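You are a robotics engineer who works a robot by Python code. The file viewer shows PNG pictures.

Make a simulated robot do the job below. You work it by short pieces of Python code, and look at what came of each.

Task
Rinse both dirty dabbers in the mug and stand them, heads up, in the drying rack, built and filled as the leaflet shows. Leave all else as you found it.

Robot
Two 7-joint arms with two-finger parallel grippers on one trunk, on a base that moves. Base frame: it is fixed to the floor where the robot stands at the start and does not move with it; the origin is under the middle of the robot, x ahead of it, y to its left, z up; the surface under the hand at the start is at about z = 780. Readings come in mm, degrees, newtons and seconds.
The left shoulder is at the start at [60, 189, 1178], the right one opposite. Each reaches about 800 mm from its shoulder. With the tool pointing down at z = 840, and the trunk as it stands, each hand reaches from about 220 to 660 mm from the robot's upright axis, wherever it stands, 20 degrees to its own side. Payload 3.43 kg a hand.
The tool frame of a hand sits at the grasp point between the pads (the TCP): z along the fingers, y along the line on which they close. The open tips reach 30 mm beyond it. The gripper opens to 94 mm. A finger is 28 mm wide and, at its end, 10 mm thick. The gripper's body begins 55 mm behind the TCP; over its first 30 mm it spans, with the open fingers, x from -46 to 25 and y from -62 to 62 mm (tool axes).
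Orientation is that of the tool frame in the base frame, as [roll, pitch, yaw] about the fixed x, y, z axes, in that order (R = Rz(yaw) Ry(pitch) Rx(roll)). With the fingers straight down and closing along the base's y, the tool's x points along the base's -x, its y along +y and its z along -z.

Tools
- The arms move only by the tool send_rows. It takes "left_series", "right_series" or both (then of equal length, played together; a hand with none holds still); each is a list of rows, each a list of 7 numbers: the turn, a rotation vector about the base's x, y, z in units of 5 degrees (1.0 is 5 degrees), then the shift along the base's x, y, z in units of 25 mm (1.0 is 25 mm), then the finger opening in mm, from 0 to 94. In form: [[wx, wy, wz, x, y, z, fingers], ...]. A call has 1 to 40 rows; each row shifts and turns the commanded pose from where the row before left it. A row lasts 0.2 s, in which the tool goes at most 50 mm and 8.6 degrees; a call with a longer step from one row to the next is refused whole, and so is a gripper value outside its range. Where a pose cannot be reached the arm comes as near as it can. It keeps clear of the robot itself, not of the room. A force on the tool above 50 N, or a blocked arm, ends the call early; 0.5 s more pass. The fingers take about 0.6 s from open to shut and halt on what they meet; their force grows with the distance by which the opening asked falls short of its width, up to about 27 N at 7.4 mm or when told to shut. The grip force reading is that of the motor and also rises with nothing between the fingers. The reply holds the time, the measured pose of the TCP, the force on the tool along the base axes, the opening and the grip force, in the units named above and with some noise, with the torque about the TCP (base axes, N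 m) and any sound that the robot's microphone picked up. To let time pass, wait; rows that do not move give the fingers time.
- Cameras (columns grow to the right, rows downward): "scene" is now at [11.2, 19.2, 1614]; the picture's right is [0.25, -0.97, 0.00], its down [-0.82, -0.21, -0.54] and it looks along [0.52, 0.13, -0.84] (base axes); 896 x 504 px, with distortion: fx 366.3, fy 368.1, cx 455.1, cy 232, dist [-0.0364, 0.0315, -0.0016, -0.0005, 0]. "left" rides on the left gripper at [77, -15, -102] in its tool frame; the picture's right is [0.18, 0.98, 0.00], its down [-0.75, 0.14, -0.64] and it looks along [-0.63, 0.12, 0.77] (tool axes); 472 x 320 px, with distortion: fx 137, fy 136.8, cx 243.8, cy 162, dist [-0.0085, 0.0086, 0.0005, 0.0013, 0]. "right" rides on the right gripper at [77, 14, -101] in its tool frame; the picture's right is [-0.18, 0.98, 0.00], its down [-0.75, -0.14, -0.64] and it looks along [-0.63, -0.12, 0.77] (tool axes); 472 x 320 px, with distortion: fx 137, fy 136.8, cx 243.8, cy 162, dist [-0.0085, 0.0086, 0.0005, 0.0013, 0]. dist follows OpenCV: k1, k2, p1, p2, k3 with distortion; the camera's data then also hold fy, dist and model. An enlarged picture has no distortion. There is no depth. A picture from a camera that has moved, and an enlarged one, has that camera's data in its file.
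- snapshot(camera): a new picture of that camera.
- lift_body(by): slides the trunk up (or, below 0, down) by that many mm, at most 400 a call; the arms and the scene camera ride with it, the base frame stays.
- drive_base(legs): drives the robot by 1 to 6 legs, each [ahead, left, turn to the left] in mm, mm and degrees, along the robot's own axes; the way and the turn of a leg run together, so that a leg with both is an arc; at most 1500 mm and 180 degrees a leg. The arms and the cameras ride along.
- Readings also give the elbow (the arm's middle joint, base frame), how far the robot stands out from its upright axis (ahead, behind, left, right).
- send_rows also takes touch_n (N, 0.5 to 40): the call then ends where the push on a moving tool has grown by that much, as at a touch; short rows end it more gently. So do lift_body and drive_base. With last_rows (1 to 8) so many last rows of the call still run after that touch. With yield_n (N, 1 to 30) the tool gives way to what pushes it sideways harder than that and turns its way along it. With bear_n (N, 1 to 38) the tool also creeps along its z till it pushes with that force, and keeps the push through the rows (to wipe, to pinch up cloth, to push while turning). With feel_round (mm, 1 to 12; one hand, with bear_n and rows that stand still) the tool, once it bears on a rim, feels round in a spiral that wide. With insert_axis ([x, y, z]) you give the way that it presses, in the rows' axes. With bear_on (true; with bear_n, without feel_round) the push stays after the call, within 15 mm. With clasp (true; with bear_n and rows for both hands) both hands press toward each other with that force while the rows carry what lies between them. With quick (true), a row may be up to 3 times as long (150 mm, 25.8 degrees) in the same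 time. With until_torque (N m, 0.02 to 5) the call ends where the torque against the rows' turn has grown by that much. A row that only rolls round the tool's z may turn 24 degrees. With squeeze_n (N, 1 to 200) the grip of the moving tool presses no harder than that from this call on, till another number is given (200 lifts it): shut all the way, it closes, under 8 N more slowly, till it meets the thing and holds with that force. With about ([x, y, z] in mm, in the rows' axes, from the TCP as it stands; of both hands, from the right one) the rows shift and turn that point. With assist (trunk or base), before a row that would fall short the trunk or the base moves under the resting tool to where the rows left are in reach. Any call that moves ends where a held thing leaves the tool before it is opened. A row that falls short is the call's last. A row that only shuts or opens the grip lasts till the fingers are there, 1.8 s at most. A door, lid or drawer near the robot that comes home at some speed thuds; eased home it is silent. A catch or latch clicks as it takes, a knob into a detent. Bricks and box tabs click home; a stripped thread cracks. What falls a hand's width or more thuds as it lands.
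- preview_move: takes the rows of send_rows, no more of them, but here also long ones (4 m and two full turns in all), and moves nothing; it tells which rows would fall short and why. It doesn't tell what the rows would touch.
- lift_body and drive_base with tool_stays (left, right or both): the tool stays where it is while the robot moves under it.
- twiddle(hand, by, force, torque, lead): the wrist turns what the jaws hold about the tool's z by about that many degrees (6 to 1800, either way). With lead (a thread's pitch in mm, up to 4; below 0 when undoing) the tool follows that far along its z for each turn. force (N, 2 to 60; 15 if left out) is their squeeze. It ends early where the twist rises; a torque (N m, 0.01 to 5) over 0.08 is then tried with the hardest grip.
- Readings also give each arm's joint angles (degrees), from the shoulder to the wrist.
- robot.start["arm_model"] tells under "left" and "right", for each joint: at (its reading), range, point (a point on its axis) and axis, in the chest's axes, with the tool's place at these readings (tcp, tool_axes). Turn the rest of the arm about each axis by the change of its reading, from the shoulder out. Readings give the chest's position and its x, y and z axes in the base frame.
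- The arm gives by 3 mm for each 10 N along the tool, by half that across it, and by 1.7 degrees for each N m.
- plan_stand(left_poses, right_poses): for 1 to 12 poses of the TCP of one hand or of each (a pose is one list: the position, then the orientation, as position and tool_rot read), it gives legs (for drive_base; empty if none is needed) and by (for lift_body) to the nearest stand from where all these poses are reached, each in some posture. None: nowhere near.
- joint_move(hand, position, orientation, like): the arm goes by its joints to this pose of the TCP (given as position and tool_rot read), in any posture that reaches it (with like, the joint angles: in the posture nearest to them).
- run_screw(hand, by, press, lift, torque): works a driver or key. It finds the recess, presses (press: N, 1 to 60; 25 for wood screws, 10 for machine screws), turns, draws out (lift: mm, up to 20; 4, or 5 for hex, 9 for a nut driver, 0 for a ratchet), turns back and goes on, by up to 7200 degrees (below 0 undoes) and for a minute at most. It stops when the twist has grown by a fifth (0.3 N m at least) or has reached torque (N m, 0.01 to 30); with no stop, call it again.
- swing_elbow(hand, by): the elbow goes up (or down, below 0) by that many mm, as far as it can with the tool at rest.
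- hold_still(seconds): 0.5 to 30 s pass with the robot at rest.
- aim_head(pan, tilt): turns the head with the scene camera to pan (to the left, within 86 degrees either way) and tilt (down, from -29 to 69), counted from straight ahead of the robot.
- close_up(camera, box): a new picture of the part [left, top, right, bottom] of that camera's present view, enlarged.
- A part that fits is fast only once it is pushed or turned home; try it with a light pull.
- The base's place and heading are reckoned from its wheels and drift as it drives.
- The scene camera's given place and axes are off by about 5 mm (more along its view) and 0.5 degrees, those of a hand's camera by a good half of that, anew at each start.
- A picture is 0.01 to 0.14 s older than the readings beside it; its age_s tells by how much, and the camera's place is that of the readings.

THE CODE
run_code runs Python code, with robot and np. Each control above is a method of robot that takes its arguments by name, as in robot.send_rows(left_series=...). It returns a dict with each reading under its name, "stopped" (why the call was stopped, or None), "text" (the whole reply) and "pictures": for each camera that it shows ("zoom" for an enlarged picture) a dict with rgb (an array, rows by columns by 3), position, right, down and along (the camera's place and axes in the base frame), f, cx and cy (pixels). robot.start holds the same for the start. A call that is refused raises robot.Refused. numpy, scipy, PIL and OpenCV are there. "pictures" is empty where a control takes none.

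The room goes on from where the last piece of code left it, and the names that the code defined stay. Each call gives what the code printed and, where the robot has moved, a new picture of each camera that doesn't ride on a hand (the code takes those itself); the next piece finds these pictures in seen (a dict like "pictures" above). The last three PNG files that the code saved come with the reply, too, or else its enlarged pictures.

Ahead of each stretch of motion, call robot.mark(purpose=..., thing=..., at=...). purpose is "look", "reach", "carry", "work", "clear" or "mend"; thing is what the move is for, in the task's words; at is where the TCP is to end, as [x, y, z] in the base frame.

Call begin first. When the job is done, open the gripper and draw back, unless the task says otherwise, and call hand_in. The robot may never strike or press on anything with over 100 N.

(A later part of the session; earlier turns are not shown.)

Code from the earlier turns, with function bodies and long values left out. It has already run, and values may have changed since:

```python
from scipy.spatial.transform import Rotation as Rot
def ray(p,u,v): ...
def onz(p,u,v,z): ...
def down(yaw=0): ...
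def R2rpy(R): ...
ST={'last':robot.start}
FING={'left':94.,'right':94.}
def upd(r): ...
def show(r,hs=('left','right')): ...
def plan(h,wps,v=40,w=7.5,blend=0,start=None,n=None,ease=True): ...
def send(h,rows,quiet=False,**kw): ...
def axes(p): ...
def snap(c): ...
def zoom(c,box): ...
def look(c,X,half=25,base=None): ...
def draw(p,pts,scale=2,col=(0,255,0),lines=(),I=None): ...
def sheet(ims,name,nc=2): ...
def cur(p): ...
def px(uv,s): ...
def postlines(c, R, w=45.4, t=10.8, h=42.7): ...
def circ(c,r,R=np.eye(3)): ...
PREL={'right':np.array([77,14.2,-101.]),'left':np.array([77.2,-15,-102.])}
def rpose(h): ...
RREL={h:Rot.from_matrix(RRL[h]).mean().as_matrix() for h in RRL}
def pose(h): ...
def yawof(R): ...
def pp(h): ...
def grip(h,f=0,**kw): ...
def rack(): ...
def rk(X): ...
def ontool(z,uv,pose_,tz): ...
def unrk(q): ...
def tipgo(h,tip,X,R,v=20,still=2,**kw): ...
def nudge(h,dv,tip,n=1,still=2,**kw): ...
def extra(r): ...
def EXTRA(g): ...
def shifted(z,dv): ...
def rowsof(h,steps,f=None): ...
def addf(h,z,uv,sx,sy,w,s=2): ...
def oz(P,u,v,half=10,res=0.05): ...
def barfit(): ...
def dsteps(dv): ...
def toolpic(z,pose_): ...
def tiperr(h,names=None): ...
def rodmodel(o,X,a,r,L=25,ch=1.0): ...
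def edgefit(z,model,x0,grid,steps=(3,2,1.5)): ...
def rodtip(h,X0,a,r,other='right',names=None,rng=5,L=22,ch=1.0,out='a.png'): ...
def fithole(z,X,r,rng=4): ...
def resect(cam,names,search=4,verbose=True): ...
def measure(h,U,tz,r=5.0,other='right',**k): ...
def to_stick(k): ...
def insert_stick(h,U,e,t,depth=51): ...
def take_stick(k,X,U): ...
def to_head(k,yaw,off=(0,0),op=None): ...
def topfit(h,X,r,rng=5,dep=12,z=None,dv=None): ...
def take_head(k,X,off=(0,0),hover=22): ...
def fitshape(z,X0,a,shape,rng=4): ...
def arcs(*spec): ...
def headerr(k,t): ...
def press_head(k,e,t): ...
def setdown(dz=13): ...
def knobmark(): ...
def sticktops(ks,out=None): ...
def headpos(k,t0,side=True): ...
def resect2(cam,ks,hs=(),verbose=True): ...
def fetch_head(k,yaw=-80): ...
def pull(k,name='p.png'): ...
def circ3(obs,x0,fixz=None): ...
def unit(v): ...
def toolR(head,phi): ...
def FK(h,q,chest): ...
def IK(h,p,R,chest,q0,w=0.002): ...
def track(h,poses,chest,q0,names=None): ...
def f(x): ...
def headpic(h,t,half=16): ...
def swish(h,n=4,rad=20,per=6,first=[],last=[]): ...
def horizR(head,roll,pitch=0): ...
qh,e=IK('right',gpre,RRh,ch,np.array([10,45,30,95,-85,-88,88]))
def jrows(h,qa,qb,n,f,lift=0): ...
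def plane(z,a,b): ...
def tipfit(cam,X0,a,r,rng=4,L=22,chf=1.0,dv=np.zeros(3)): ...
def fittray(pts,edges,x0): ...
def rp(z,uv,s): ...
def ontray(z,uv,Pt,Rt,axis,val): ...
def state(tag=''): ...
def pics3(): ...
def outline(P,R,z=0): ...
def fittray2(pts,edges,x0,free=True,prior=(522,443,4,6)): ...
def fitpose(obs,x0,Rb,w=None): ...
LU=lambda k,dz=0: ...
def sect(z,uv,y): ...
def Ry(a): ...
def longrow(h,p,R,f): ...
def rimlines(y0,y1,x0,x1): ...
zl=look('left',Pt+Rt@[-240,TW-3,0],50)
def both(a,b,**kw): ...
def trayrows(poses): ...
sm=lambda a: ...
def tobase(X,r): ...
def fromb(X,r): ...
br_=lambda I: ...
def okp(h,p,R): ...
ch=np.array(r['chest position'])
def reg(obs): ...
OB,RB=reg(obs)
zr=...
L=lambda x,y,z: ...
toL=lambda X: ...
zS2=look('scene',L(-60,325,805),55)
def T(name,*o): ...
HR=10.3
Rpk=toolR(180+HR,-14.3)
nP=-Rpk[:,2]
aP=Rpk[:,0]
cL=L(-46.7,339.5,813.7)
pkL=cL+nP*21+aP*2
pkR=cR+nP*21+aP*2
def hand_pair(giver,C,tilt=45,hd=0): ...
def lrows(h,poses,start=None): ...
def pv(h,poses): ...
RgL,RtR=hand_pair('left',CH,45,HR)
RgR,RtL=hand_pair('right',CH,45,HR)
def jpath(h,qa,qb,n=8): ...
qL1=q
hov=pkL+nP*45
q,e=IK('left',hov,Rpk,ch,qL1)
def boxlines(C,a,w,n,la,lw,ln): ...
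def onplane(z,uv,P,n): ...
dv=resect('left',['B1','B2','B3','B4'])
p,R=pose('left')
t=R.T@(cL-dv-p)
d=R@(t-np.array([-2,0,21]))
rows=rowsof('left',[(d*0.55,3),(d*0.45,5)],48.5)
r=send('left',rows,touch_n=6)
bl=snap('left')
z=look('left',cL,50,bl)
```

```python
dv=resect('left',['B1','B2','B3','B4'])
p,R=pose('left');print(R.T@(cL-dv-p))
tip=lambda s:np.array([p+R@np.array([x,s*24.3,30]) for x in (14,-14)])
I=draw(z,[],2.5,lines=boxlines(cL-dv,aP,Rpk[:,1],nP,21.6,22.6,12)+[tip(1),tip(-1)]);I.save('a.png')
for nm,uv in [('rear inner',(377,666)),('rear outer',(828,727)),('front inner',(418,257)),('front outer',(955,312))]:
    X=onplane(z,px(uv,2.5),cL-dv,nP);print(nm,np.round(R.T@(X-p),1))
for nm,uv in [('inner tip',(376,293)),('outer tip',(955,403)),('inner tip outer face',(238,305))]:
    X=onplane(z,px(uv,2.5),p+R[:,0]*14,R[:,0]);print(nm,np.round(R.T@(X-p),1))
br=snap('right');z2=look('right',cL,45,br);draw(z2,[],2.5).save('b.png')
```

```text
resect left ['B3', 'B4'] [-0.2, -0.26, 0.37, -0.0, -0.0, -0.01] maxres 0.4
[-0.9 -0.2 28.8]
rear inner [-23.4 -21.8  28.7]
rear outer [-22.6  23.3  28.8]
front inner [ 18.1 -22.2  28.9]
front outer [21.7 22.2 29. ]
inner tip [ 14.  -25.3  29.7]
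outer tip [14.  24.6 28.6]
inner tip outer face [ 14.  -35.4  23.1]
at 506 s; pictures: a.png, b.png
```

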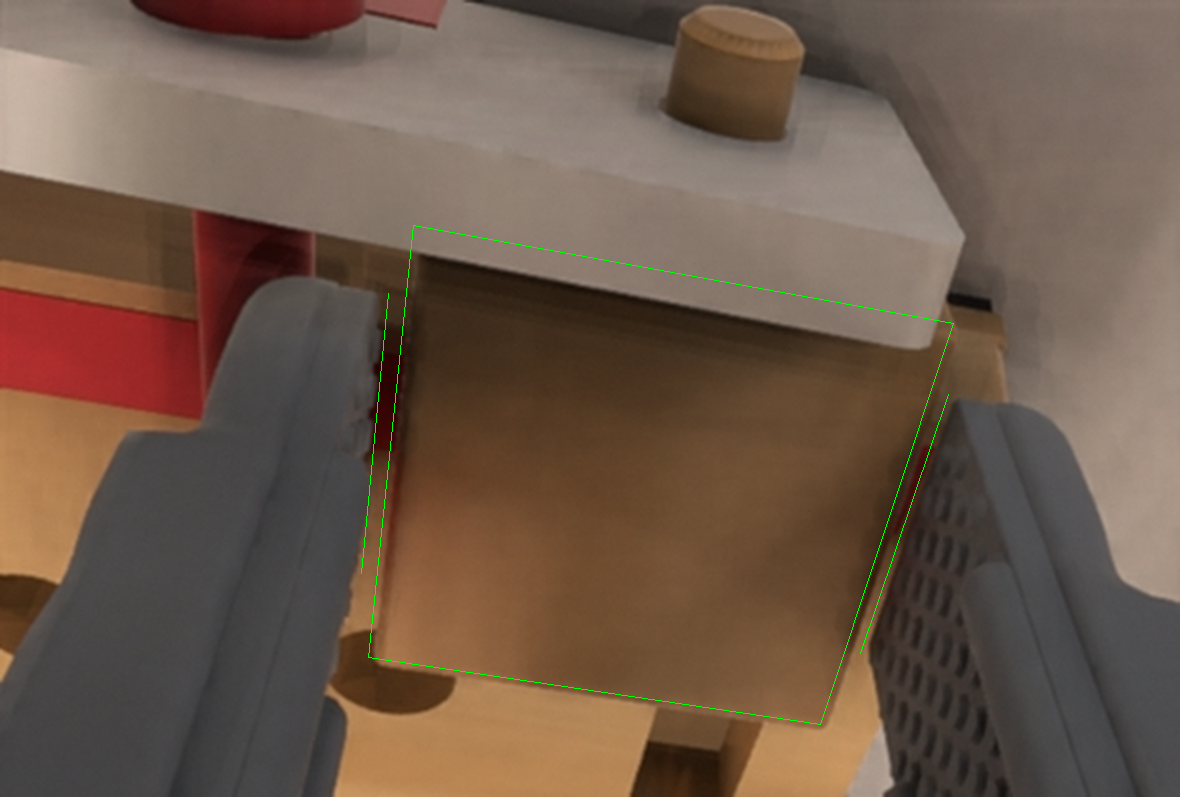

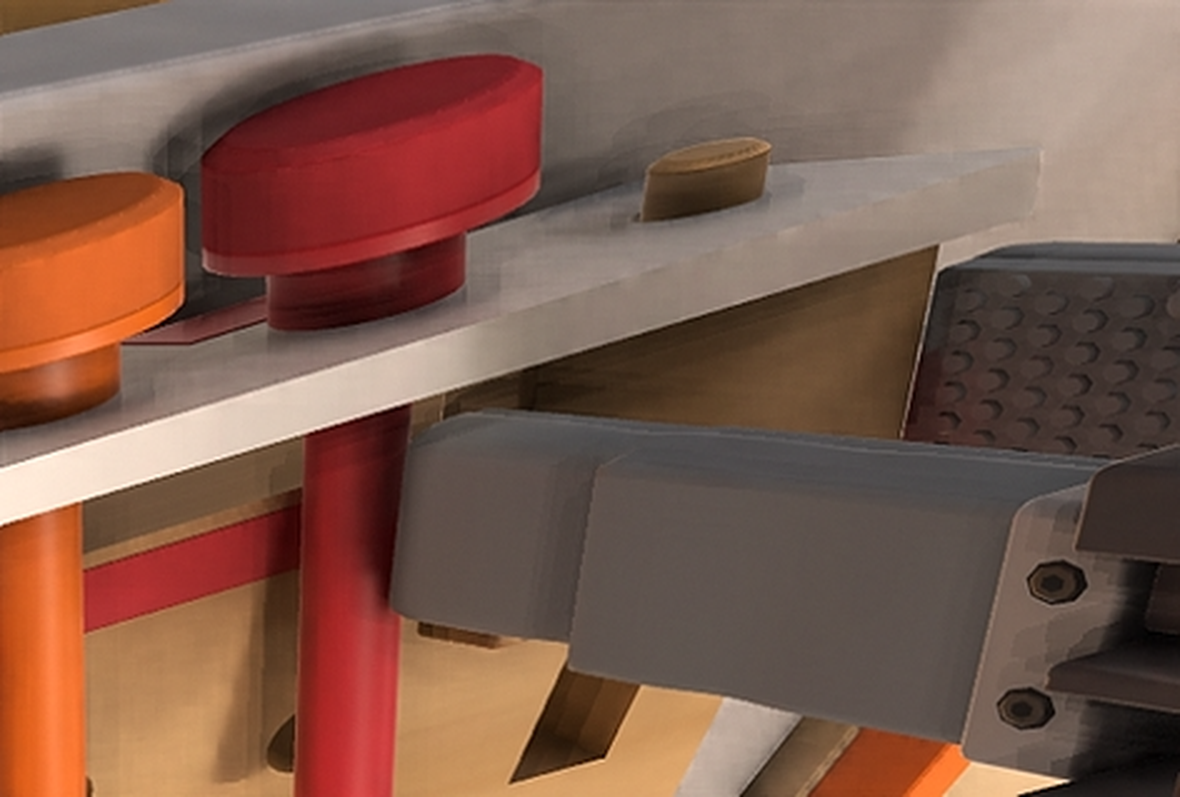

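```python
p,R=pose('left')
st=[([-8,0,-2.5],1),([-32,1.5,0],3),([-1,8,0],1),([0,0,10],2),([0,-10.5,0],2),([0,1.6,0],1),([0,0,0],1),([40,0,0],5)]
r=send('left',rowsof('left',[(R@np.array(d,float),n) for d,n in st]),touch_n=5)
bl=snap('left');z=look('left',cL,50,bl);draw(z,[],2.5).save('a.png');print(toL(pose('left')[0]),toL(pkL))
br=snap('right');z2=look('right',cL,45,br);draw(z2,[],2.5).save('b.png')
```

```text
t 511.0 stopped: None
  left [343.0, -301.9, 834.0] [179.8, 14.2, -169.9] F [-0.7, -0.3, 0.3] T [0.02, -0.04, -0.01] w 48.6 g 0.0 J [-9.7, 63.0, 26.8, 101.3, 11.3, -24.9, 8.2]
  > left joints allow a turn about the tool's z of: [180.0, -160.0]
[-52.5 339.9 834.2] [-53.8 339.5 833.6]
at 511 s; pictures: scene, a.png, b.png
```

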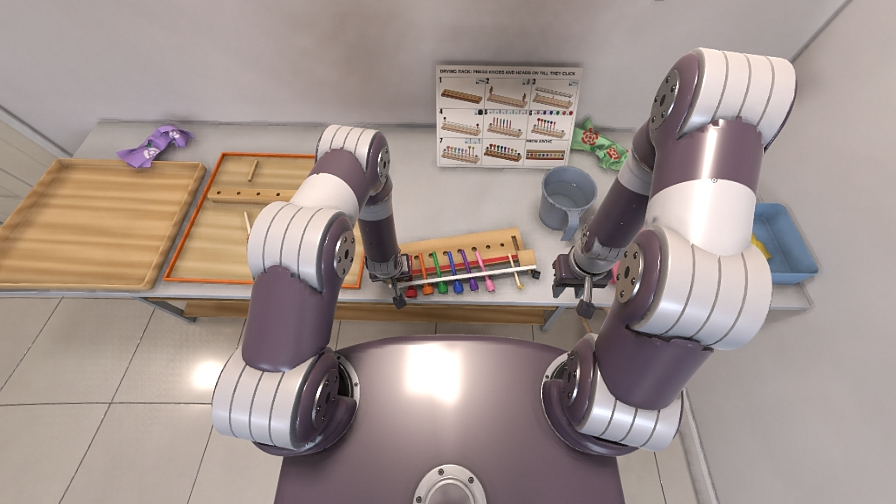

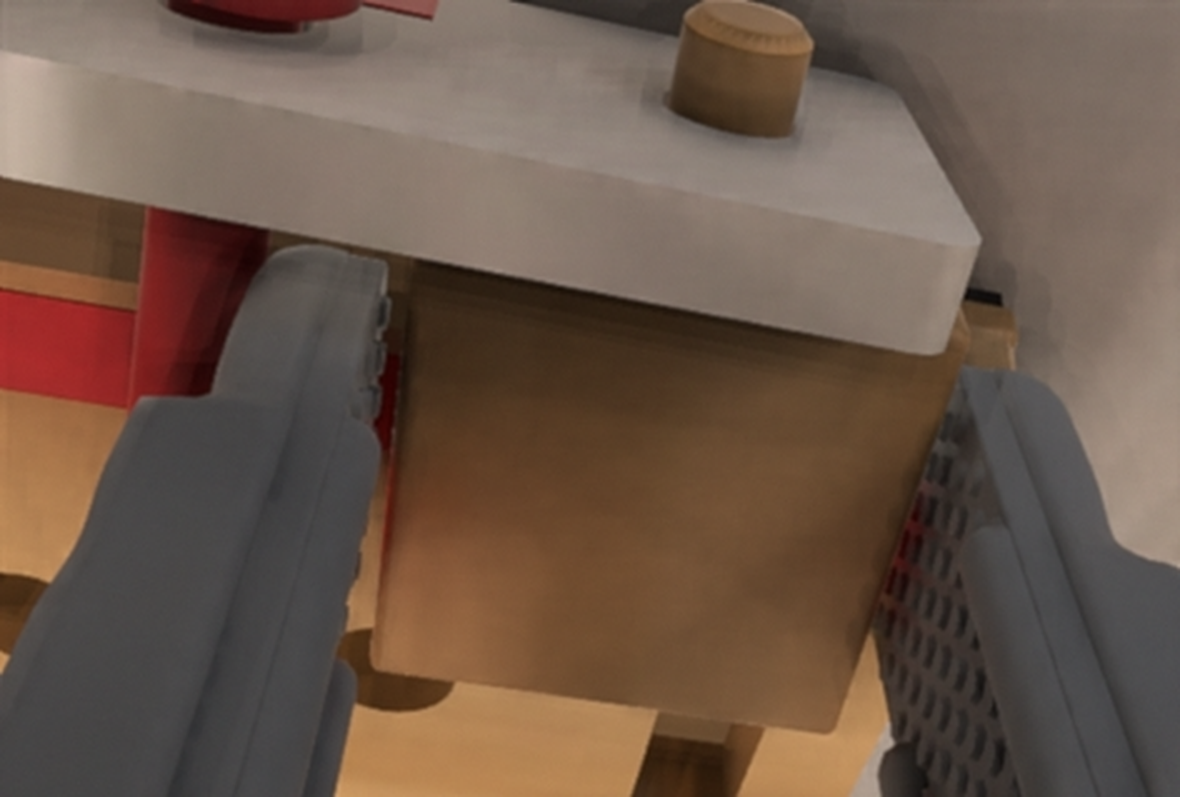

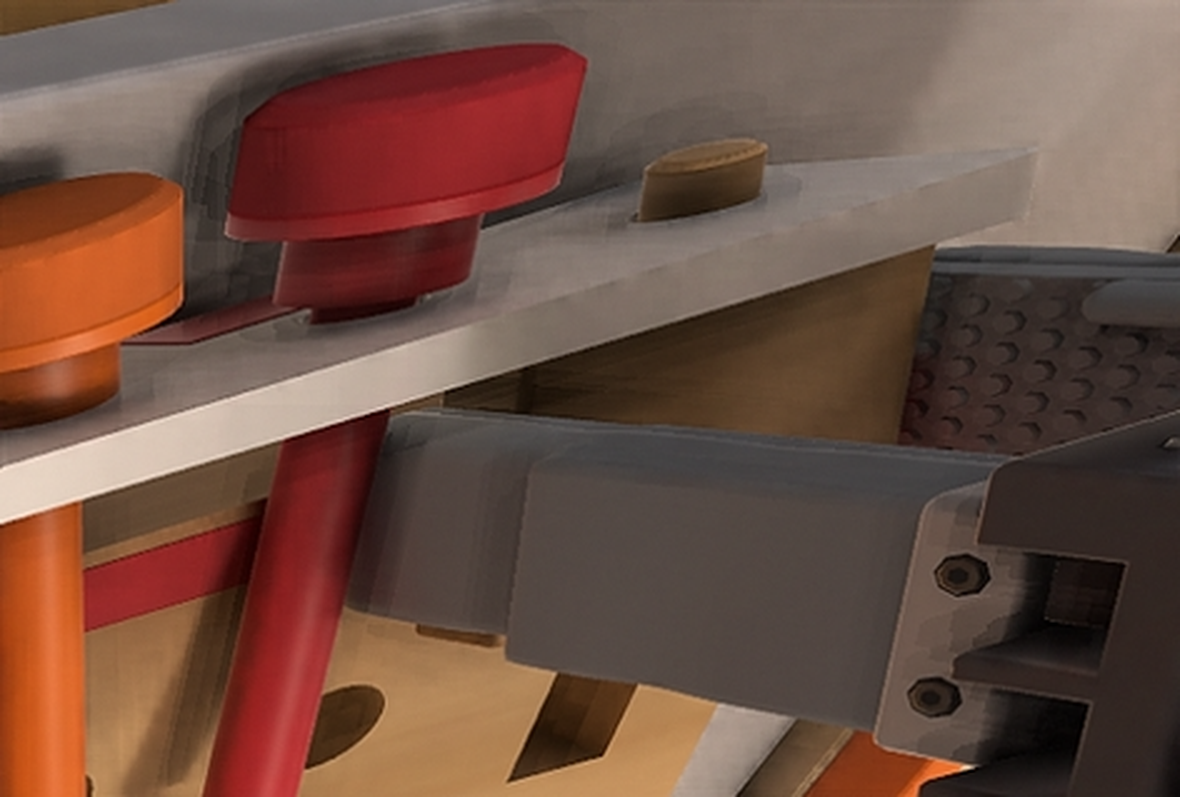

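```python
r=grip('left',0,squeeze_n=15)
p,R=pose('left')
r=send('left',rowsof('left',[(R@np.array([-27,0,-0.5]),5)]),touch_n=5)
bl=snap('left');z=look('left',p+R@np.array([-5,0,21]),55,bl);draw(z,[],2.5).save('a.png')
br=snap('right');z2=look('right',cL,55,br);draw(z2,[],2.5).save('b.png')
```

```text
t 512.2 stopped: None
  left [342.9, -301.9, 834.5] [179.9, 14.4, -169.9] F [-0.2, 0.3, -0.5] T [0.01, 0.01, 0.0] w 45.7 g 13.4 J [-9.8, 62.8, 26.9, 101.5, 11.5, -25.3, 8.2]
  > left joints allow a turn about the tool's z of: [180.0, -160.0]
t 513.9 stopped: None
  left [369.0, -298.6, 841.9] [179.9, 14.4, -169.9] F [0.5, -0.3, -1.6] T [0.0, -0.02, -0.02] w 45.7 g 13.3 J [-8.4, 62.5, 24.4, 99.5, 12.9, -20.6, 5.1]
  > left joints allow a turn about the tool's z of: [180.0, -170.0]
at 514 s; pictures: scene, a.png, b.png
```

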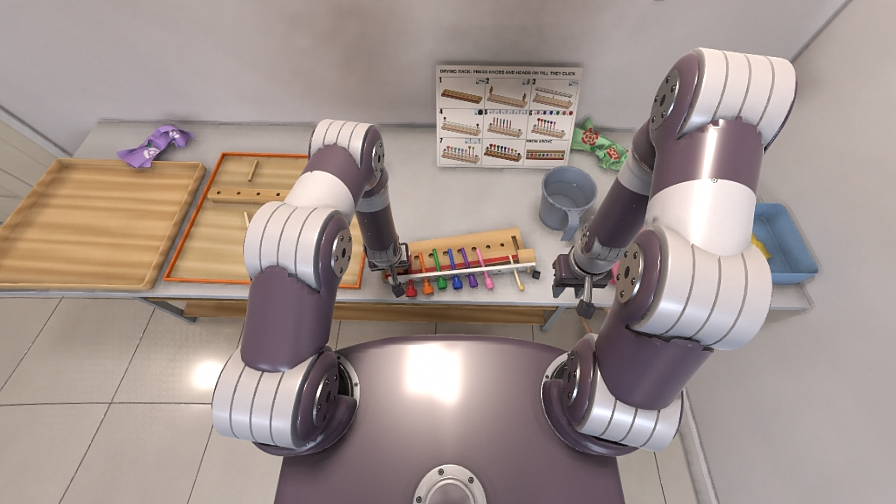

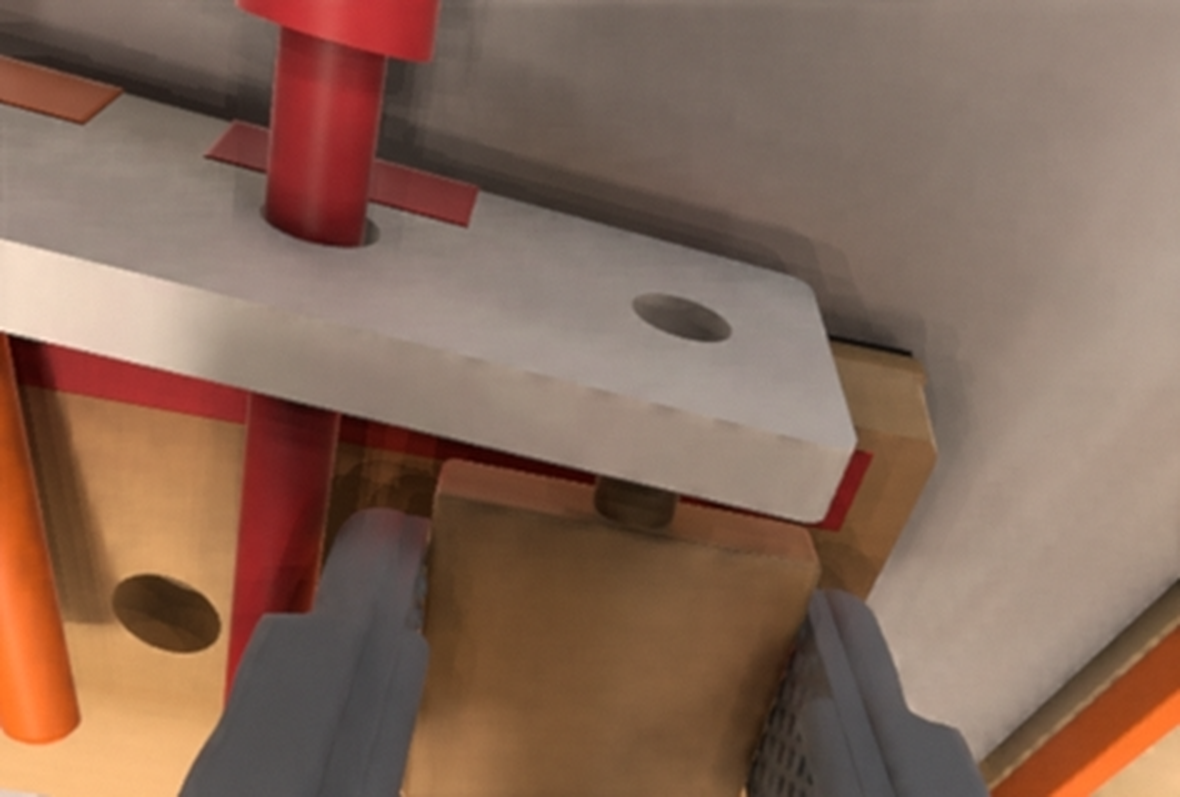

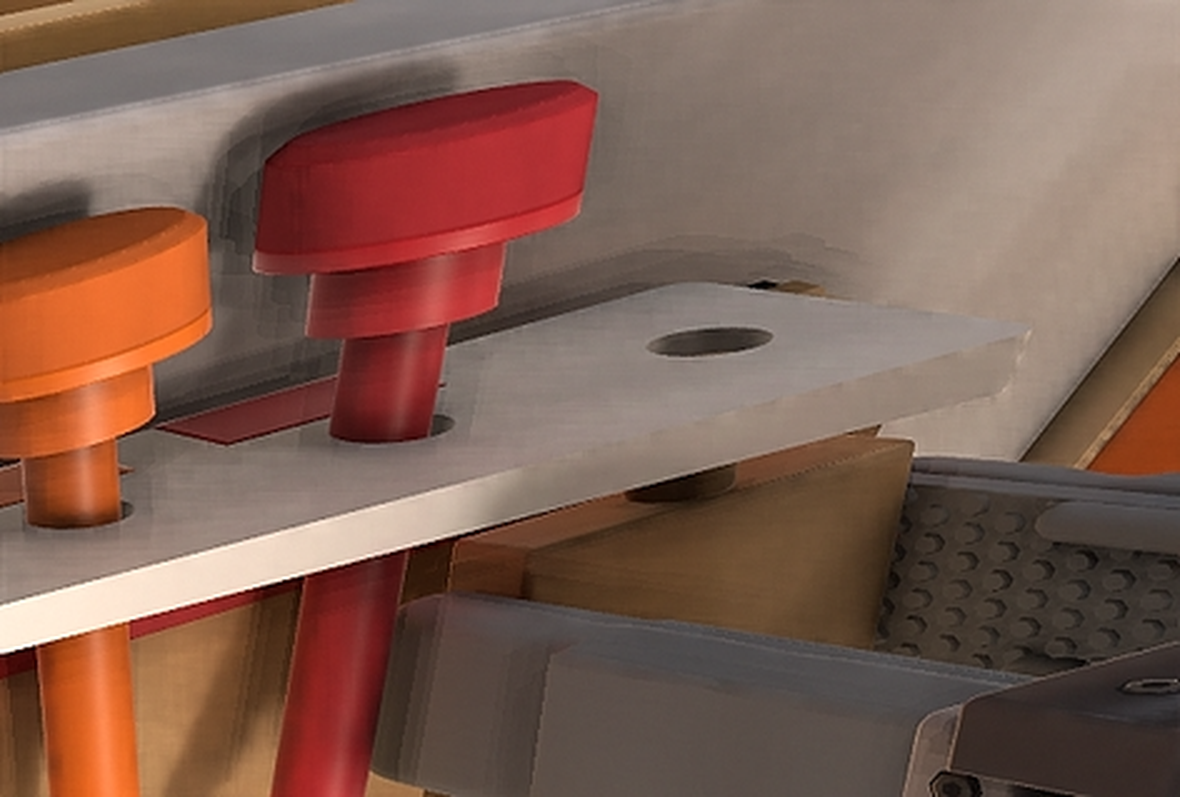

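```python
zs=zoom('scene',[360,200,560,320])
T('bar top rear',(z,(826,524),2.5),(z2,(1010,396),2.5))
T('bar top front',(z,(857,441),2.5),(z2,(1029,330),2.5))
T('bar bottom front',(z,(812,285),2.5),(z2,(700,281),2.5))
T('U0',(z,(682,317),2.5),(z2,(710,342),2.5))
T('post front outer',(z,(818,566),2.5),(z2,(914,440),2.5))
T('post front inner',(z,(436,500),2.5),(z2,(527,548),2.5))
print(toL(onz(zS2,*px((602,447),1.8),800.2)),toL(onz(zS2,*px((578,96),1.8),800.2)))
```

```text
bar top rear [-54.6 356.5 827.5] [0.7, 0.7]
bar top front [-63.4 356.5 825.8] [0.7, 0.7]
bar bottom front [-58.4 356.9 786. ] [0.2, 0.2]
U0 [-61.9 339.7 805.9] [0.2, 0.2]
post front outer [-41.5 361.5 816.3] [0.0, 0.0]
post front inner [-41.8 316.3 816.1] [0.6, 0.6]
[-49.5 375.6 800.2] [ 49.2 375.2 800.2]
at 514 s; pictures: 2420_zoom.png
```

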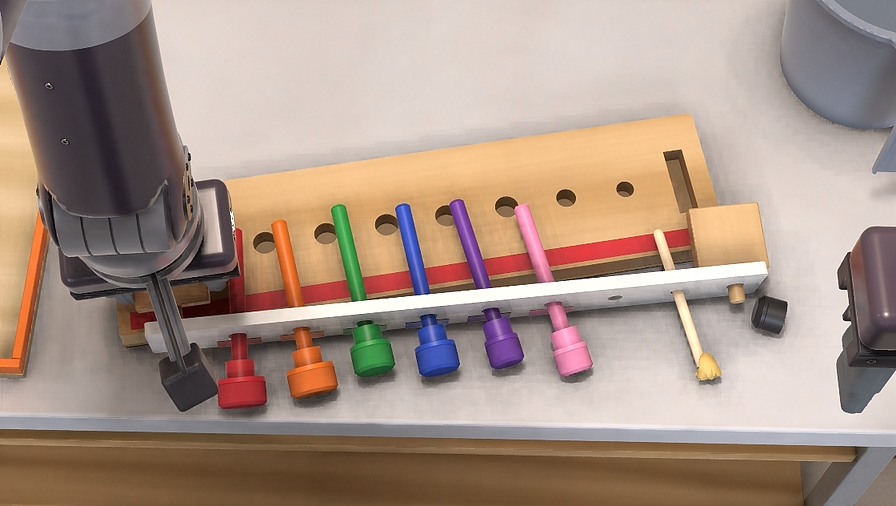

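```python
r=send('left',rowsof('left',[(RB@np.array([7,0,-2.0]),2),(RB@np.array([12,0,0]),3)]),touch_n=5)
p,R=pose('left')
bl=snap('left');z=look('left',p+R@np.array([20,0,21]),55,bl);draw(z,[],2.5).save('a.png')
br=snap('right');z2=look('right',cL+[15,0,0],55,br);draw(z2,[],2.5).save('b.png')
```

```text
t 515.3 stopped: None
  left [385.2, -292.6, 842.5] [179.9, 14.3, -169.9] F [0.1, 0.0, -0.5] T [0.01, 0.03, -0.02] w 45.7 g 13.5 J [-6.9, 64.0, 22.4, 96.6, 14.1, -17.3, 2.3]
  > left joints allow a turn about the tool's z of: [170.0, -310.0]
at 515 s; pictures: scene, a.png, b.png
```

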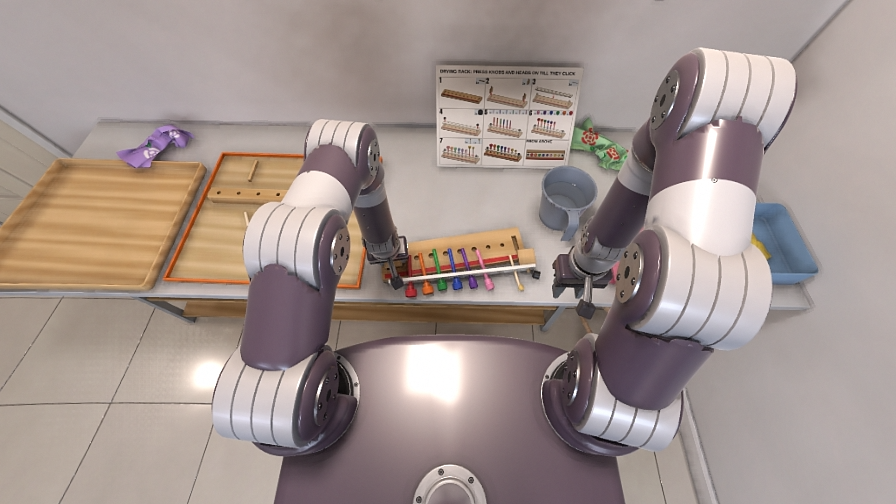

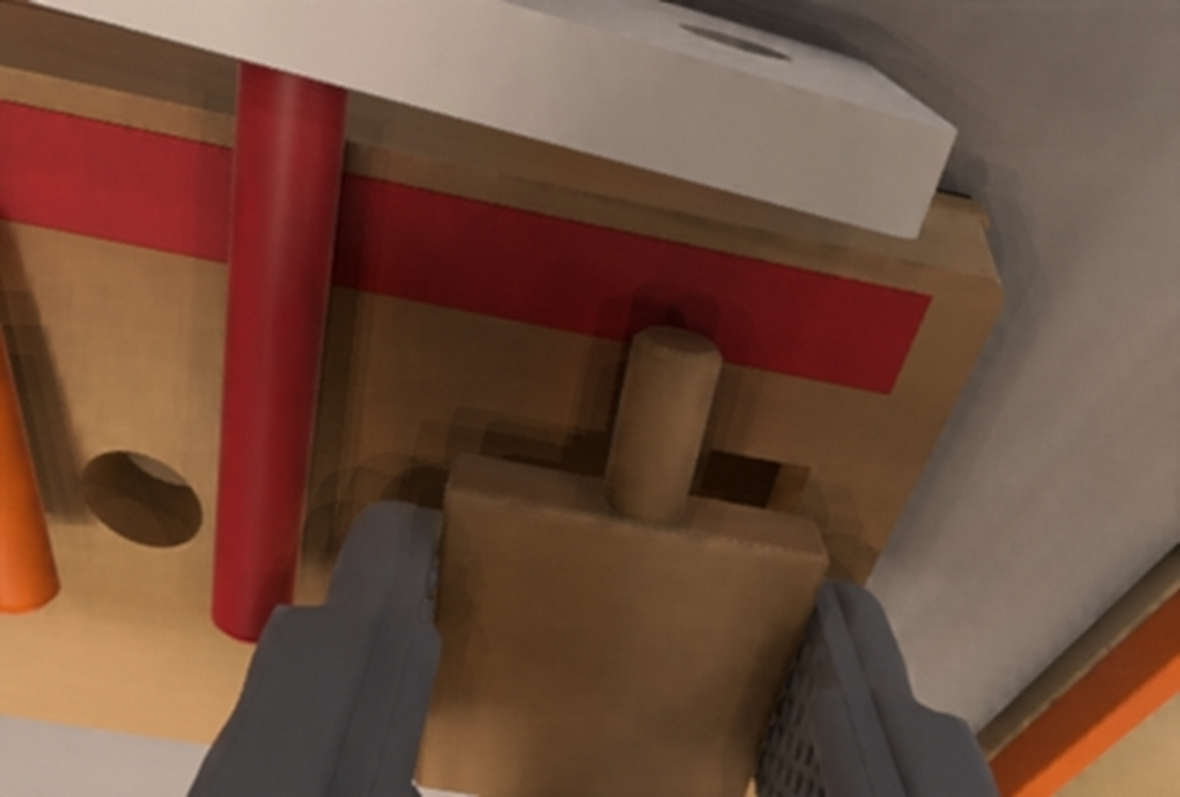

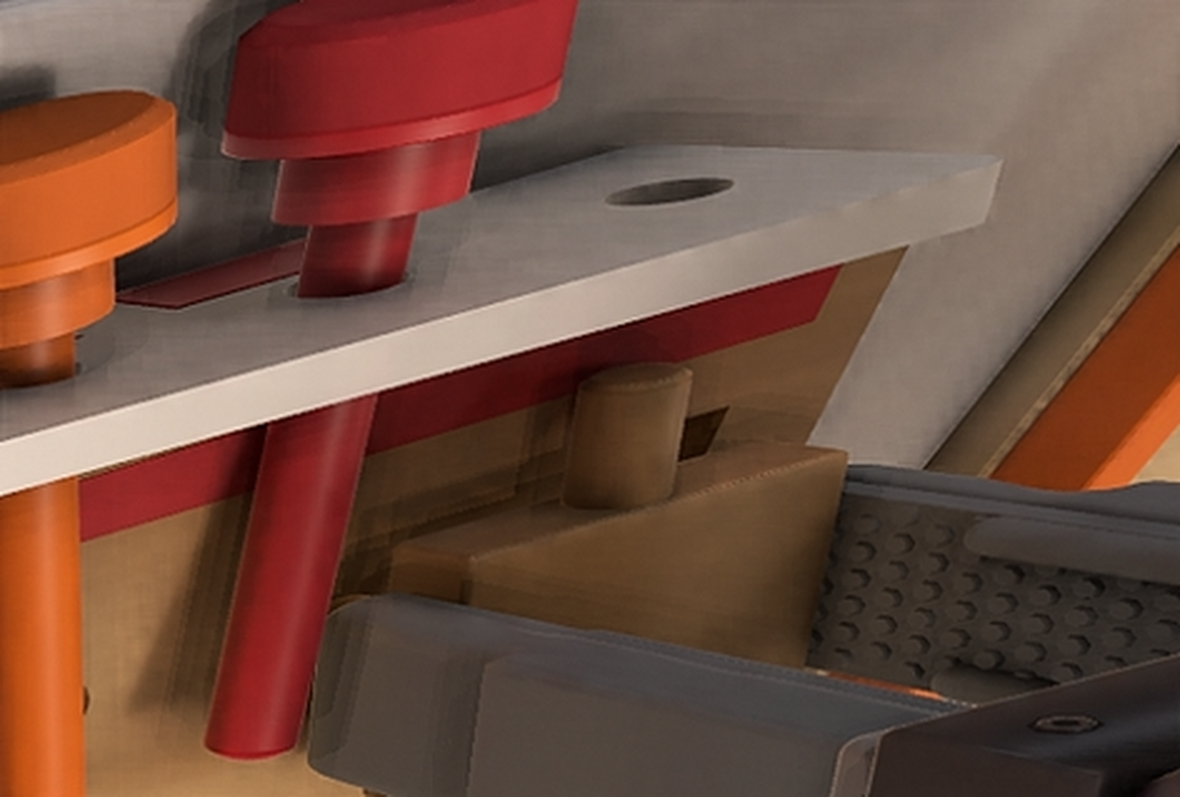

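```python
ch=np.array(ST['last']['chest position'])
def lean(R,head,a):
    u=np.array([np.cos(np.radians(head)),np.sin(np.radians(head)),0]);ax=np.cross([0,0,-1.],u);return Rot.from_rotvec(ax*np.radians(a)).as_matrix()@R
CH=np.array([480,-450,930.])
p,R=pose('left')
pv('left',[(p+[0,3,25],R),(np.array([440,-370,925]),lean(down(45),215,15)),(CH-RgL[:,2]*27,RgL),(CH-RgL[:,2]*70,RgL),(CH+RgR[:,0]*86,RtL),(CH+RgR[:,0]*26,RtL),(L(0,356,845),down(HR))])
for via in [(np.array([400,-620,1020.]),lean(down(5),170,15)),(np.array([440,-600,1020.]),lean(down(5),150,15))]:
    pv('right',[via,(CH+RgL[:,0]*86,RtR),(CH+RgL[:,0]*26,RtR),(L(0,0,845),down(HR)),(pkR+nP*40,Rpk),(pkR,Rpk),(pkR+[40,0,15],Rpk),(np.array([470,-580,925]),lean(down(-25),165,15)),(CH-RgR[:,2]*27,RgR)])
    track('right',[via,(CH+RgL[:,0]*86,RtR),(CH+RgL[:,0]*26,RtR),(L(0,0,845),down(HR))],ch,ST['last']['right_joint angles'])
```

```text
left hand would fall short: row 2, 3, 4, 5, 6, 7 (row 2: the arm can't take that pose from this posture; short by 82.0 mm and 33.0 degrees; another posture of the arm reaches the last pose; with assist the robot looks for a place from which the rows are in reach)
--
right hand would fall short: row 2, 3, 9 (row 2: joint 6 at its end (1 is at the shoulder); short by 25.0 mm and 7.0 degrees; another posture of the arm reaches the last pose; with assist the robot looks for a place from which the rows are in reach)
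--
right 0 [-2.0, 48.0, 10.0, 92.0, 4.0, 45.0, -6.0] err 0.0 worst 0.0
right 1 [0.0, 76.0, -12.0, 84.0, 55.0, 55.0, -51.0] err 6.6 worst 6.6
right 2 [-4.0, 83.0, -12.0, 77.0, 58.0, 55.0, -51.0] err 1.6 worst 1.6
right 3 [-3.0, 83.0, -8.0, 86.0, -0.0, 19.0, -7.0] err 0.0 worst 0.0
right hand would fall short: row 1, 4, 8, 9 (row 1: joint 5 at its end (1 is at the shoulder); short by 157.0 mm and 11.0 degrees; another posture of the arm reaches the last pose; with assist the robot looks for a place from which the rows are in reach)
--
right 0 [-3.0, 52.0, 8.0, 83.0, 10.0, 50.0, -10.0] err 0.0 worst 0.0
right 1 [0.0, 76.0, -12.0, 84.0, 55.0, 55.0, -51.0] err 6.6 worst 6.6
right 2 [-4.0, 83.0, -12.0, 77.0, 58.0, 55.0, -51.0] err 1.6 worst 1.6
right 3 [-3.0, 83.0, -8.0, 86.0, -0.0, 19.0, -7.0] err 0.0 worst 0.0
at 515 s; pictures: scene
```

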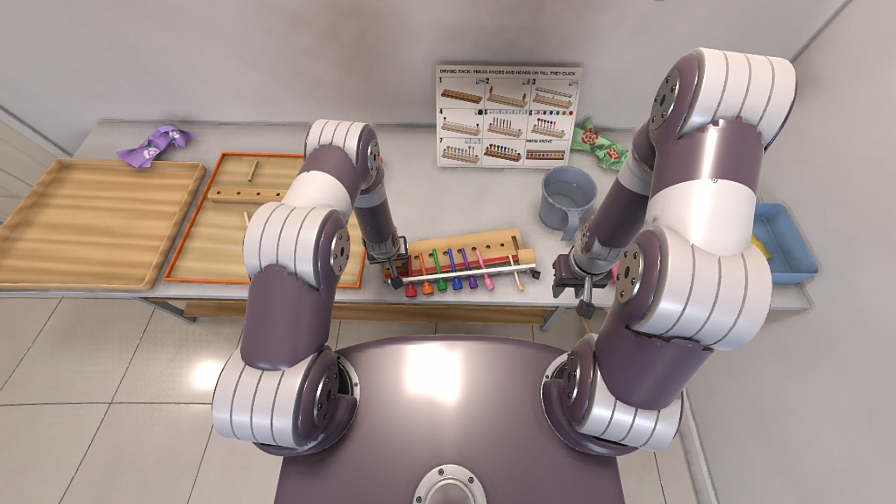

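```python
CH=np.array([440,-457,945.])
RgL,RtR=hand_pair('left',CH,45,0);RgR,RtL=hand_pair('right',CH,45,0)
qa,e=IK('left',CH-RgL[:,2]*27,RgL,ch,np.array([-3,63,0,90,75,42,25.]));print(np.round(qa),e)
qb,e=IK('right',CH+RgL[:,0]*75,RtR,ch,np.array([0,72,-12,90,70,42,-60.]));print(np.round(qb),e)
track('right',[(CH+RgL[:,0]*26,RtR)],ch,qb)
track('left',[(CH-RgL[:,2]*70,RgL)],ch,qa)
qup=track('left',[(p+[0,3,30],R)],ch,ST['last']['left_joint angles'])
jpath('left',qup,qa);jpath('right',ST['last']['right_joint angles'],qb)
```

```text
[-3. 67.  3. 92. 75. 47. 26.] 7.3443542375155265e-06
[  1.  67.  -9. 102.  70.  49. -63.] 1.6144404128226597e-05
right 0 [-4.0, 72.0, -8.0, 98.0, 76.0, 47.0, -65.0] err 0.0 worst 0.0
left 0 [1.0, 62.0, 2.0, 96.0, 70.0, 49.0, 27.0] err 0.0 worst 0.0
left 0 [-5.0, 59.0, 22.0, 101.0, 14.0, -17.0, 2.0] err 0.0 worst 0.0
   [ 386. -289.  872.] z [ 0.2  0.1 -1. ] cam [ 290. -322.  951.] elb [ 313. -297. 1342.]
   [ 381. -290.  871.] z [ 0.1  0.  -1. ] cam [ 300. -336.  960.] elb [ 314. -296. 1344.]
   [ 376. -298.  872.] z [ 0.1  0.  -1. ] cam [ 313. -352.  970.] elb [ 316. -295. 1345.]
   [ 375. -313.  876.] z [-0.  -0.1 -1. ] cam [ 330. -369.  983.] elb [ 317. -293. 1347.]
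   [ 377. -334.  884.] z [-0.1 -0.2 -1. ] cam [ 350. -385.  999.] elb [ 319. -292. 1349.]
   [ 385. -359.  896.] z [-0.1 -0.3 -0.9] cam [ 374. -399. 1018.] elb [ 320. -291. 1350.]
   [ 399. -386.  913.] z [-0.1 -0.4 -0.9] cam [ 400. -411. 1039.] elb [ 321. -289. 1352.]
   [ 417. -413.  936.] z [-0.1 -0.6 -0.8] cam [ 428. -418. 1064.] elb [ 321. -288. 1353.]
   [ 440. -438.  964.] z [-0.  -0.7 -0.7] cam [ 455. -420. 1091.] elb [ 322. -287. 1355.]
   [ 243. -702. 1000.] z [-0.  0. -1.] cam [ 167. -686. 1102.] elb [ 227. -699. 1478.]
   [ 259. -698.  994.] z [-0.1  0.  -1. ] cam [ 189. -683. 1100.] elb [ 241. -696. 1469.]
   [ 276. -687.  988.] z [-0.1  0.1 -1. ] cam [ 212. -675. 1098.] elb [ 255. -692. 1460.]
   [ 296. -668.  983.] z [-0.1  0.1 -1. ] cam [ 236. -664. 1095.] elb [ 267. -687. 1450.]
   [ 319. -643.  979.] z [-0.2  0.2 -1. ] cam [ 260. -649. 1092.] elb [ 279. -682. 1439.]
   [ 345. -613.  978.] z [-0.1  0.3 -0.9] cam [ 286. -632. 1089.] elb [ 290. -675. 1426.]
   [ 374. -580.  980.] z [-0.1  0.5 -0.9] cam [ 311. -613. 1086.] elb [ 300. -668. 1413.]
   [ 406. -545.  986.] z [-0.1  0.6 -0.8] cam [ 337. -593. 1083.] elb [ 308. -661. 1400.]
   [ 440. -510.  998.] z [-0.   0.7 -0.7] cam [ 363. -571. 1079.] elb [ 315. -653. 1385.]
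at 515 s; pictures: none, as the robot has not moved
```

```python
fl=lambda v:[float(x) for x in v]
def jm(h,p,R,q,quiet=False):
    r=upd(robot.joint_move(hand=h,position=fl(p),orientation=fl(R2rpy(R)),like=fl(q)))
    global ch;ch=np.array(r['chest position'])
    if not quiet: show(r,(h,))
    return r
robot.mark(purpose='mend',thing='post of the rack',at=fl(CH-RgL[:,2]*27))
send('left',rowsof('left',[([0,3,20],1),([0,0,25],1)]))
jm('left',CH-RgL[:,2]*27,RgL,qa)
robot.mark(purpose='mend',thing='post of the rack',at=fl(CH+RgL[:,0]*26))
jm('right',CH+RgL[:,0]*80,RtR,qb)
bl=snap('left');br=snap('right')
zl=look('left',CH+RgL[:,0]*15,55,bl);zr=look('right',CH,50,br)
sheet([draw(zl,[],2),draw(zr,[],2)],'a.png',2)
```

```text
t 516.3 stopped: None
  left [385.7, -290.6, 886.1] [179.9, 14.3, -169.9] F [-0.9, -0.3, -0.6] T [0.0, 0.04, 0.0] w 45.7 g 13.0 J [-6.7, 55.7, 22.1, 103.3, 15.7, -15.4, 0.5]
  > left joints allow a turn about the tool's z of: [170.0, -320.0]
Traceback (most recent call last):
  File "code202", line 10, in <module>
    jm('left',CH-RgL[:,2]*27,RgL,qa)
    ~~^^^^^^^^^^^^^^^^^^^^^^^^^^^^^^
  File "code202", line 4, in jm
    r=upd(robot.joint_move(hand=h,position=fl(p),orientation=fl(R2rpy(R)),like=fl(q)))
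          ~~~~~~~~~~~~~~~~^^^^^^^^^^^^^^^^^^^^^^^^^^^^^^^^^^^^^^^^^^^^^^^^^^^^^^^^^^^
Refused: it found no way there; nothing moved
at 516 s; pictures: scene
```

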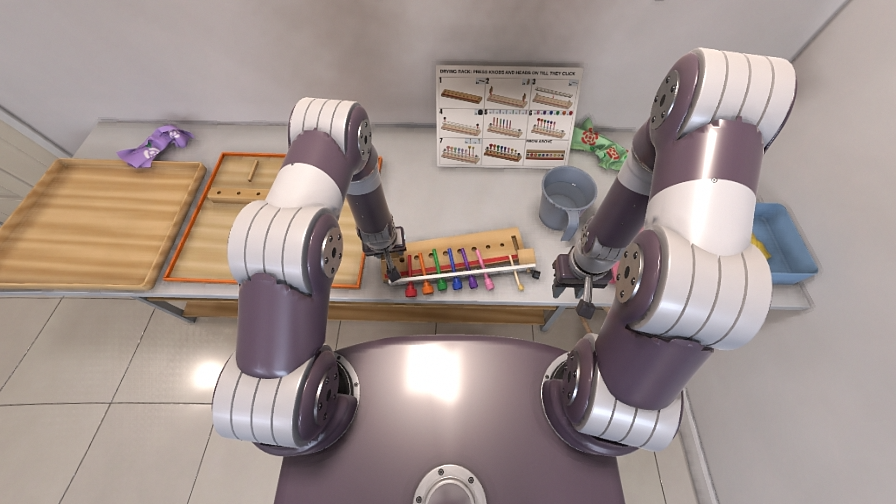

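```python
for tilt in (45,35,25):
    Rg,Rt=hand_pair('left',CH,tilt,0)
    print(tilt,robot.preview_move(left_series=lrows('left',[(CH-Rg[:,2]*27,Rg)]))['text'][:330])
    for j1 in (-40,-20,0,20,40):
        q,e=IK('left',CH-Rg[:,2]*27,Rg,ch,np.array([j1,63,0,90,75,30,25.]),w=np.array([.3,.002,.002,.002,.002,.002,.002]));print('   ',np.round(q),round(e,1),np.round(FK('left',q,ch)[2][3]))
print(qh)
```

```text
45 every row is in reach
    [-3. 66.  4. 91. 75. 47. 26.] 0.4 [ 321. -287. 1355.]
    [-3. 66.  4. 92. 75. 47. 26.] 0.2 [ 322. -287. 1355.]
    [-3. 67.  3. 92. 75. 47. 25.] 0.0 [ 322. -286. 1355.]
    [-3. 67.  2. 93. 75. 47. 25.] 0.3 [ 323. -286. 1355.]
    [-3. 67.  2. 92. 75. 47. 25.] 0.5 [ 322. -286. 1355.]
35 every row is in reach
    [-7. 62.  4. 93. 69. 38. 35.] 0.4 [ 313. -308. 1376.]
    [-7. 63.  2. 94. 69. 38. 35.] 0.2 [ 314. -308. 1376.]
    [-7. 64.  1. 95. 69. 38. 35.] 0.1 [ 314. -308. 1376.]
    [-7. 64.  0. 95. 69. 38. 35.] 0.3 [ 314. -307. 1376.]
    [-7. 64. -0. 96. 69. 38. 34.] 0.6 [ 315. -307. 1376.]
25 every row is in reach
    [-12.  60.   2.  94.  56.  30.  51.] 0.4 [ 304. -331. 1390.]
    [-12.  62.  -0.  96.  56.  30.  51.] 0.1 [ 305. -331. 1391.]
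    [-12.  62.  -2.  97.  57.  30.  50.] 0.1 [ 305. -330. 1391.]
    [-12.  63.  -3.  97.  57.  30.  50.] 0.4 [ 306. -330. 1391.]
    [-12.  63.  -3.  97.  57.  30.  50.] 0.7 [ 306. -330. 1391.]
[  21.    52.    34.2   95.8 -101.1  -89.6   88.2]
at 516 s; pictures: scene
```

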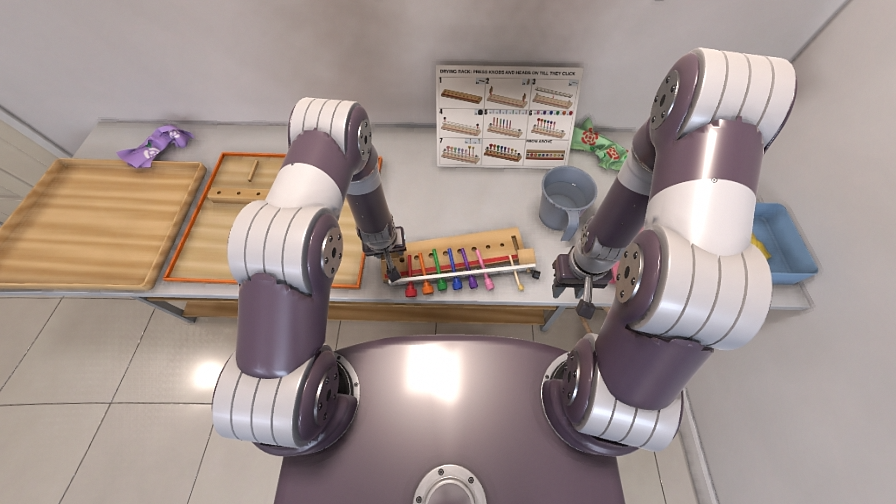

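```python
wl=[(CH-RgL[:,2]*27,RgL,0)]
a=plan('left',wl,40,7.5,0.8)
print(len(a),robot.preview_move(left_series=a)['text'][:400])
pv('left',[(CH-RgL[:,2]*27,RgL),(CH-RgL[:,2]*70,RgL),(CH+RgR[:,0]*86,RtL),(CH+RgR[:,0]*26,RtL),(L(0,356,845),down(HR))])
pv('right',[(CH+RgL[:,0]*80,RtR),(CH+RgL[:,0]*26,RtR),(L(0,0,880),down(HR)),(L(0,0,835),down(HR))])
pv('right',[(np.array([400,-640,1000.]),lean(down(0),180,5)),(CH+RgL[:,0]*80,RtR),(CH+RgL[:,0]*26,RtR),(L(0,0,880),down(HR)),(L(0,0,835),down(HR))])
```

```text
15 every row is in reach
every row is in reach
--
right hand would fall short: row 3, 4 (row 3: joint 5 at its end (1 is at the shoulder); short by 19.0 mm and 6.0 degrees; another posture of the arm reaches the last pose; with assist the robot looks for a place from which the rows are in reach)
--
every row is in reach
--
at 516 s; pictures: scene
```

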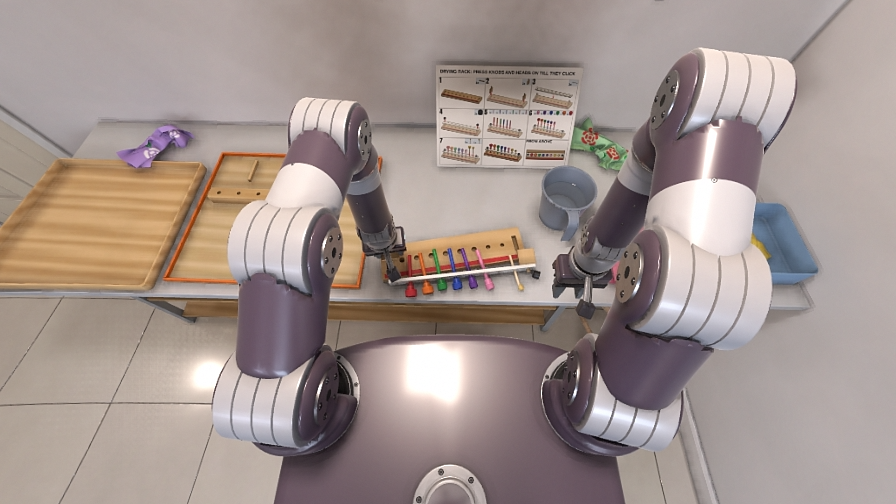

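```python
wr=[(np.array([370,-650,1000.]),lean(down(0),180,6),34),(CH+RgL[:,0]*85,RtR,30)]
n=max(len(plan('left',wl)),len(plan('right',wr)))
a=plan('left',wl,40,7.5,0.8,n=n);b=plan('right',wr,40,7.5,0.8,n=n)
t=robot.preview_move(left_series=a,right_series=b)['text'];print(n,t[:400])
if 'every row' in t:
    robot.mark(purpose='mend',thing='post of the rack',at=fl(CH-RgL[:,2]*27))
    r=both(a,b);ch=np.array(r['chest position'])
    bl=snap('left');br=snap('right')
    zl=look('left',CH+RgL[:,0]*15,55,bl);zr=look('right',CH,50,br)
    sheet([draw(zl,[],2),draw(zr,[],2)],'a.png',2)
```

```text
15 left hand would fall short: row 6, 7, 8, 9, 10, 11, 12, 13, 14 (row 6: joint 7 at its end (1 is at the shoulder); short by 4.0 mm and 2.0 degrees; another posture of the arm reaches the last pose; with assist the robot looks for a place from which the rows are in reach)
at 516 s; pictures: scene
```

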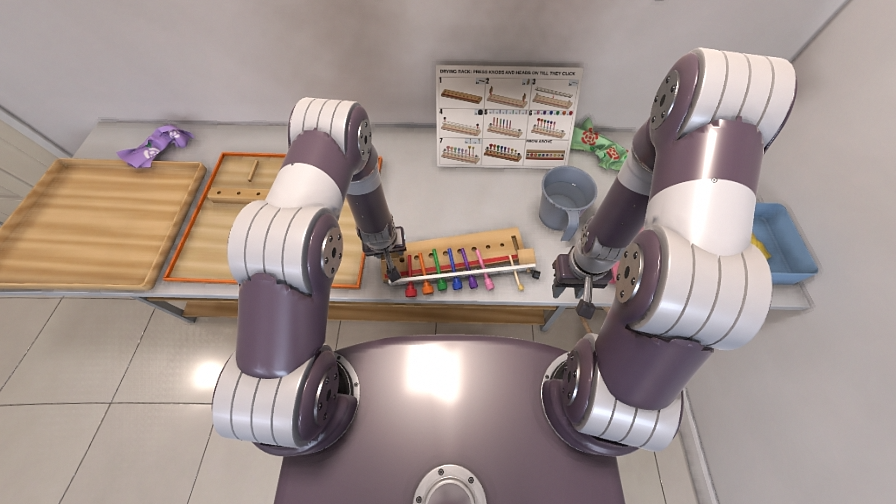

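```python
def jplan(h,p1,R1,seed,n,f,lift=0,start=None,q0=None):
    p,R=pose(h) if start is None else start
    qa=np.array(ST['last'][h+'_joint angles'] if q0 is None else q0,float);qb,e=IK(h,p1,R1,ch,np.array(seed,float))
    P0,Q0,_=FK(h,qa,ch);rows=[];pp_,RR=p,R;wt=np.ones(n);wt[0]=.5;wt[-1]=.3;wt[-2]=.7;path=[]
    for a in np.cumsum(wt)/wt.sum():
        P,Q,_=FK(h,qa+(qb-qa)*a,ch);P=P+(p-P0)*(1-a)+[0,0,lift*np.sin(np.pi*a)];Q=Rot.from_rotvec(Rot.from_matrix(R@Q0.T).as_rotvec()*(1-a)).as_matrix()@Q
        rows.append(fl(np.r_[np.degrees(Rot.from_matrix(Q@RR.T).as_rotvec())/5,(P-pp_)/25,FING[h]+(f-FING[h])*a]));pp_,RR=P,Q;path.append(P)
    A=np.array(rows);print(h,'to',np.round(qb).tolist(),'err %.1f'%e,'max step %.0f %.1f'%(np.linalg.norm(A[:,3:6],axis=1).max()*25,np.linalg.norm(A[:,:3],axis=1).max()*5),'min z %.0f'%min(x[2] for x in path));return rows
n=16
a=jplan('left',CH-RgL[:,2]*27,RgL,qa,n,0,lift=15);b=jplan('right',CH+RgL[:,0]*85,RtR,qb,n,30)
t=robot.preview_move(left_series=a,right_series=b)['text'];print(n,t[:600])
if 'every row' in t:
    robot.mark(purpose='mend',thing='post of the rack',at=fl(CH-RgL[:,2]*27))
    r=both(a,b);ch=np.array(r['chest position'])
    bl=snap('left');br=snap('right')
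    zl=look('left',CH+RgL[:,0]*15,55,bl);zr=look('right',CH,50,br)
    sheet([draw(zl,[],2),draw(zr,[],2)],'a.png',2)
```

```text
left to [-3.0, 67.0, 3.0, 92.0, 75.0, 47.0, 26.0] err 0.0 max step 21 6.8 min z 887
right to [2.0, 66.0, -9.0, 102.0, 69.0, 49.0, -62.0] err 0.0 max step 27 5.4 min z 981
16 every row is in reach
t 519.8 stopped: None
  left [440.9, -436.9, 961.7] [-179.9, -45.3, -89.7] F [0.3, -0.2, -0.1] T [-0.05, 0.02, 0.03] w 45.6 g 13.3 J [-4.0, 61.9, 12.7, 85.9, 75.1, 47.3, 26.5]
  right [439.7, -514.8, 1003.7] [135.3, 0.1, -179.9] F [0.7, -0.2, -0.1] T [-0.02, -0.02, 0.02] w 30.3 g 0.0 J [2.8, 47.6, 26.4, 82.3, 66.4, 50.2, -58.9]
  > left joints allow a turn about the tool's z of: [210.0, -140.0]
  > right joints allow a turn about the tool's z of: [230.0, -120.0]
at 520 s; pictures: scene, a.png
```

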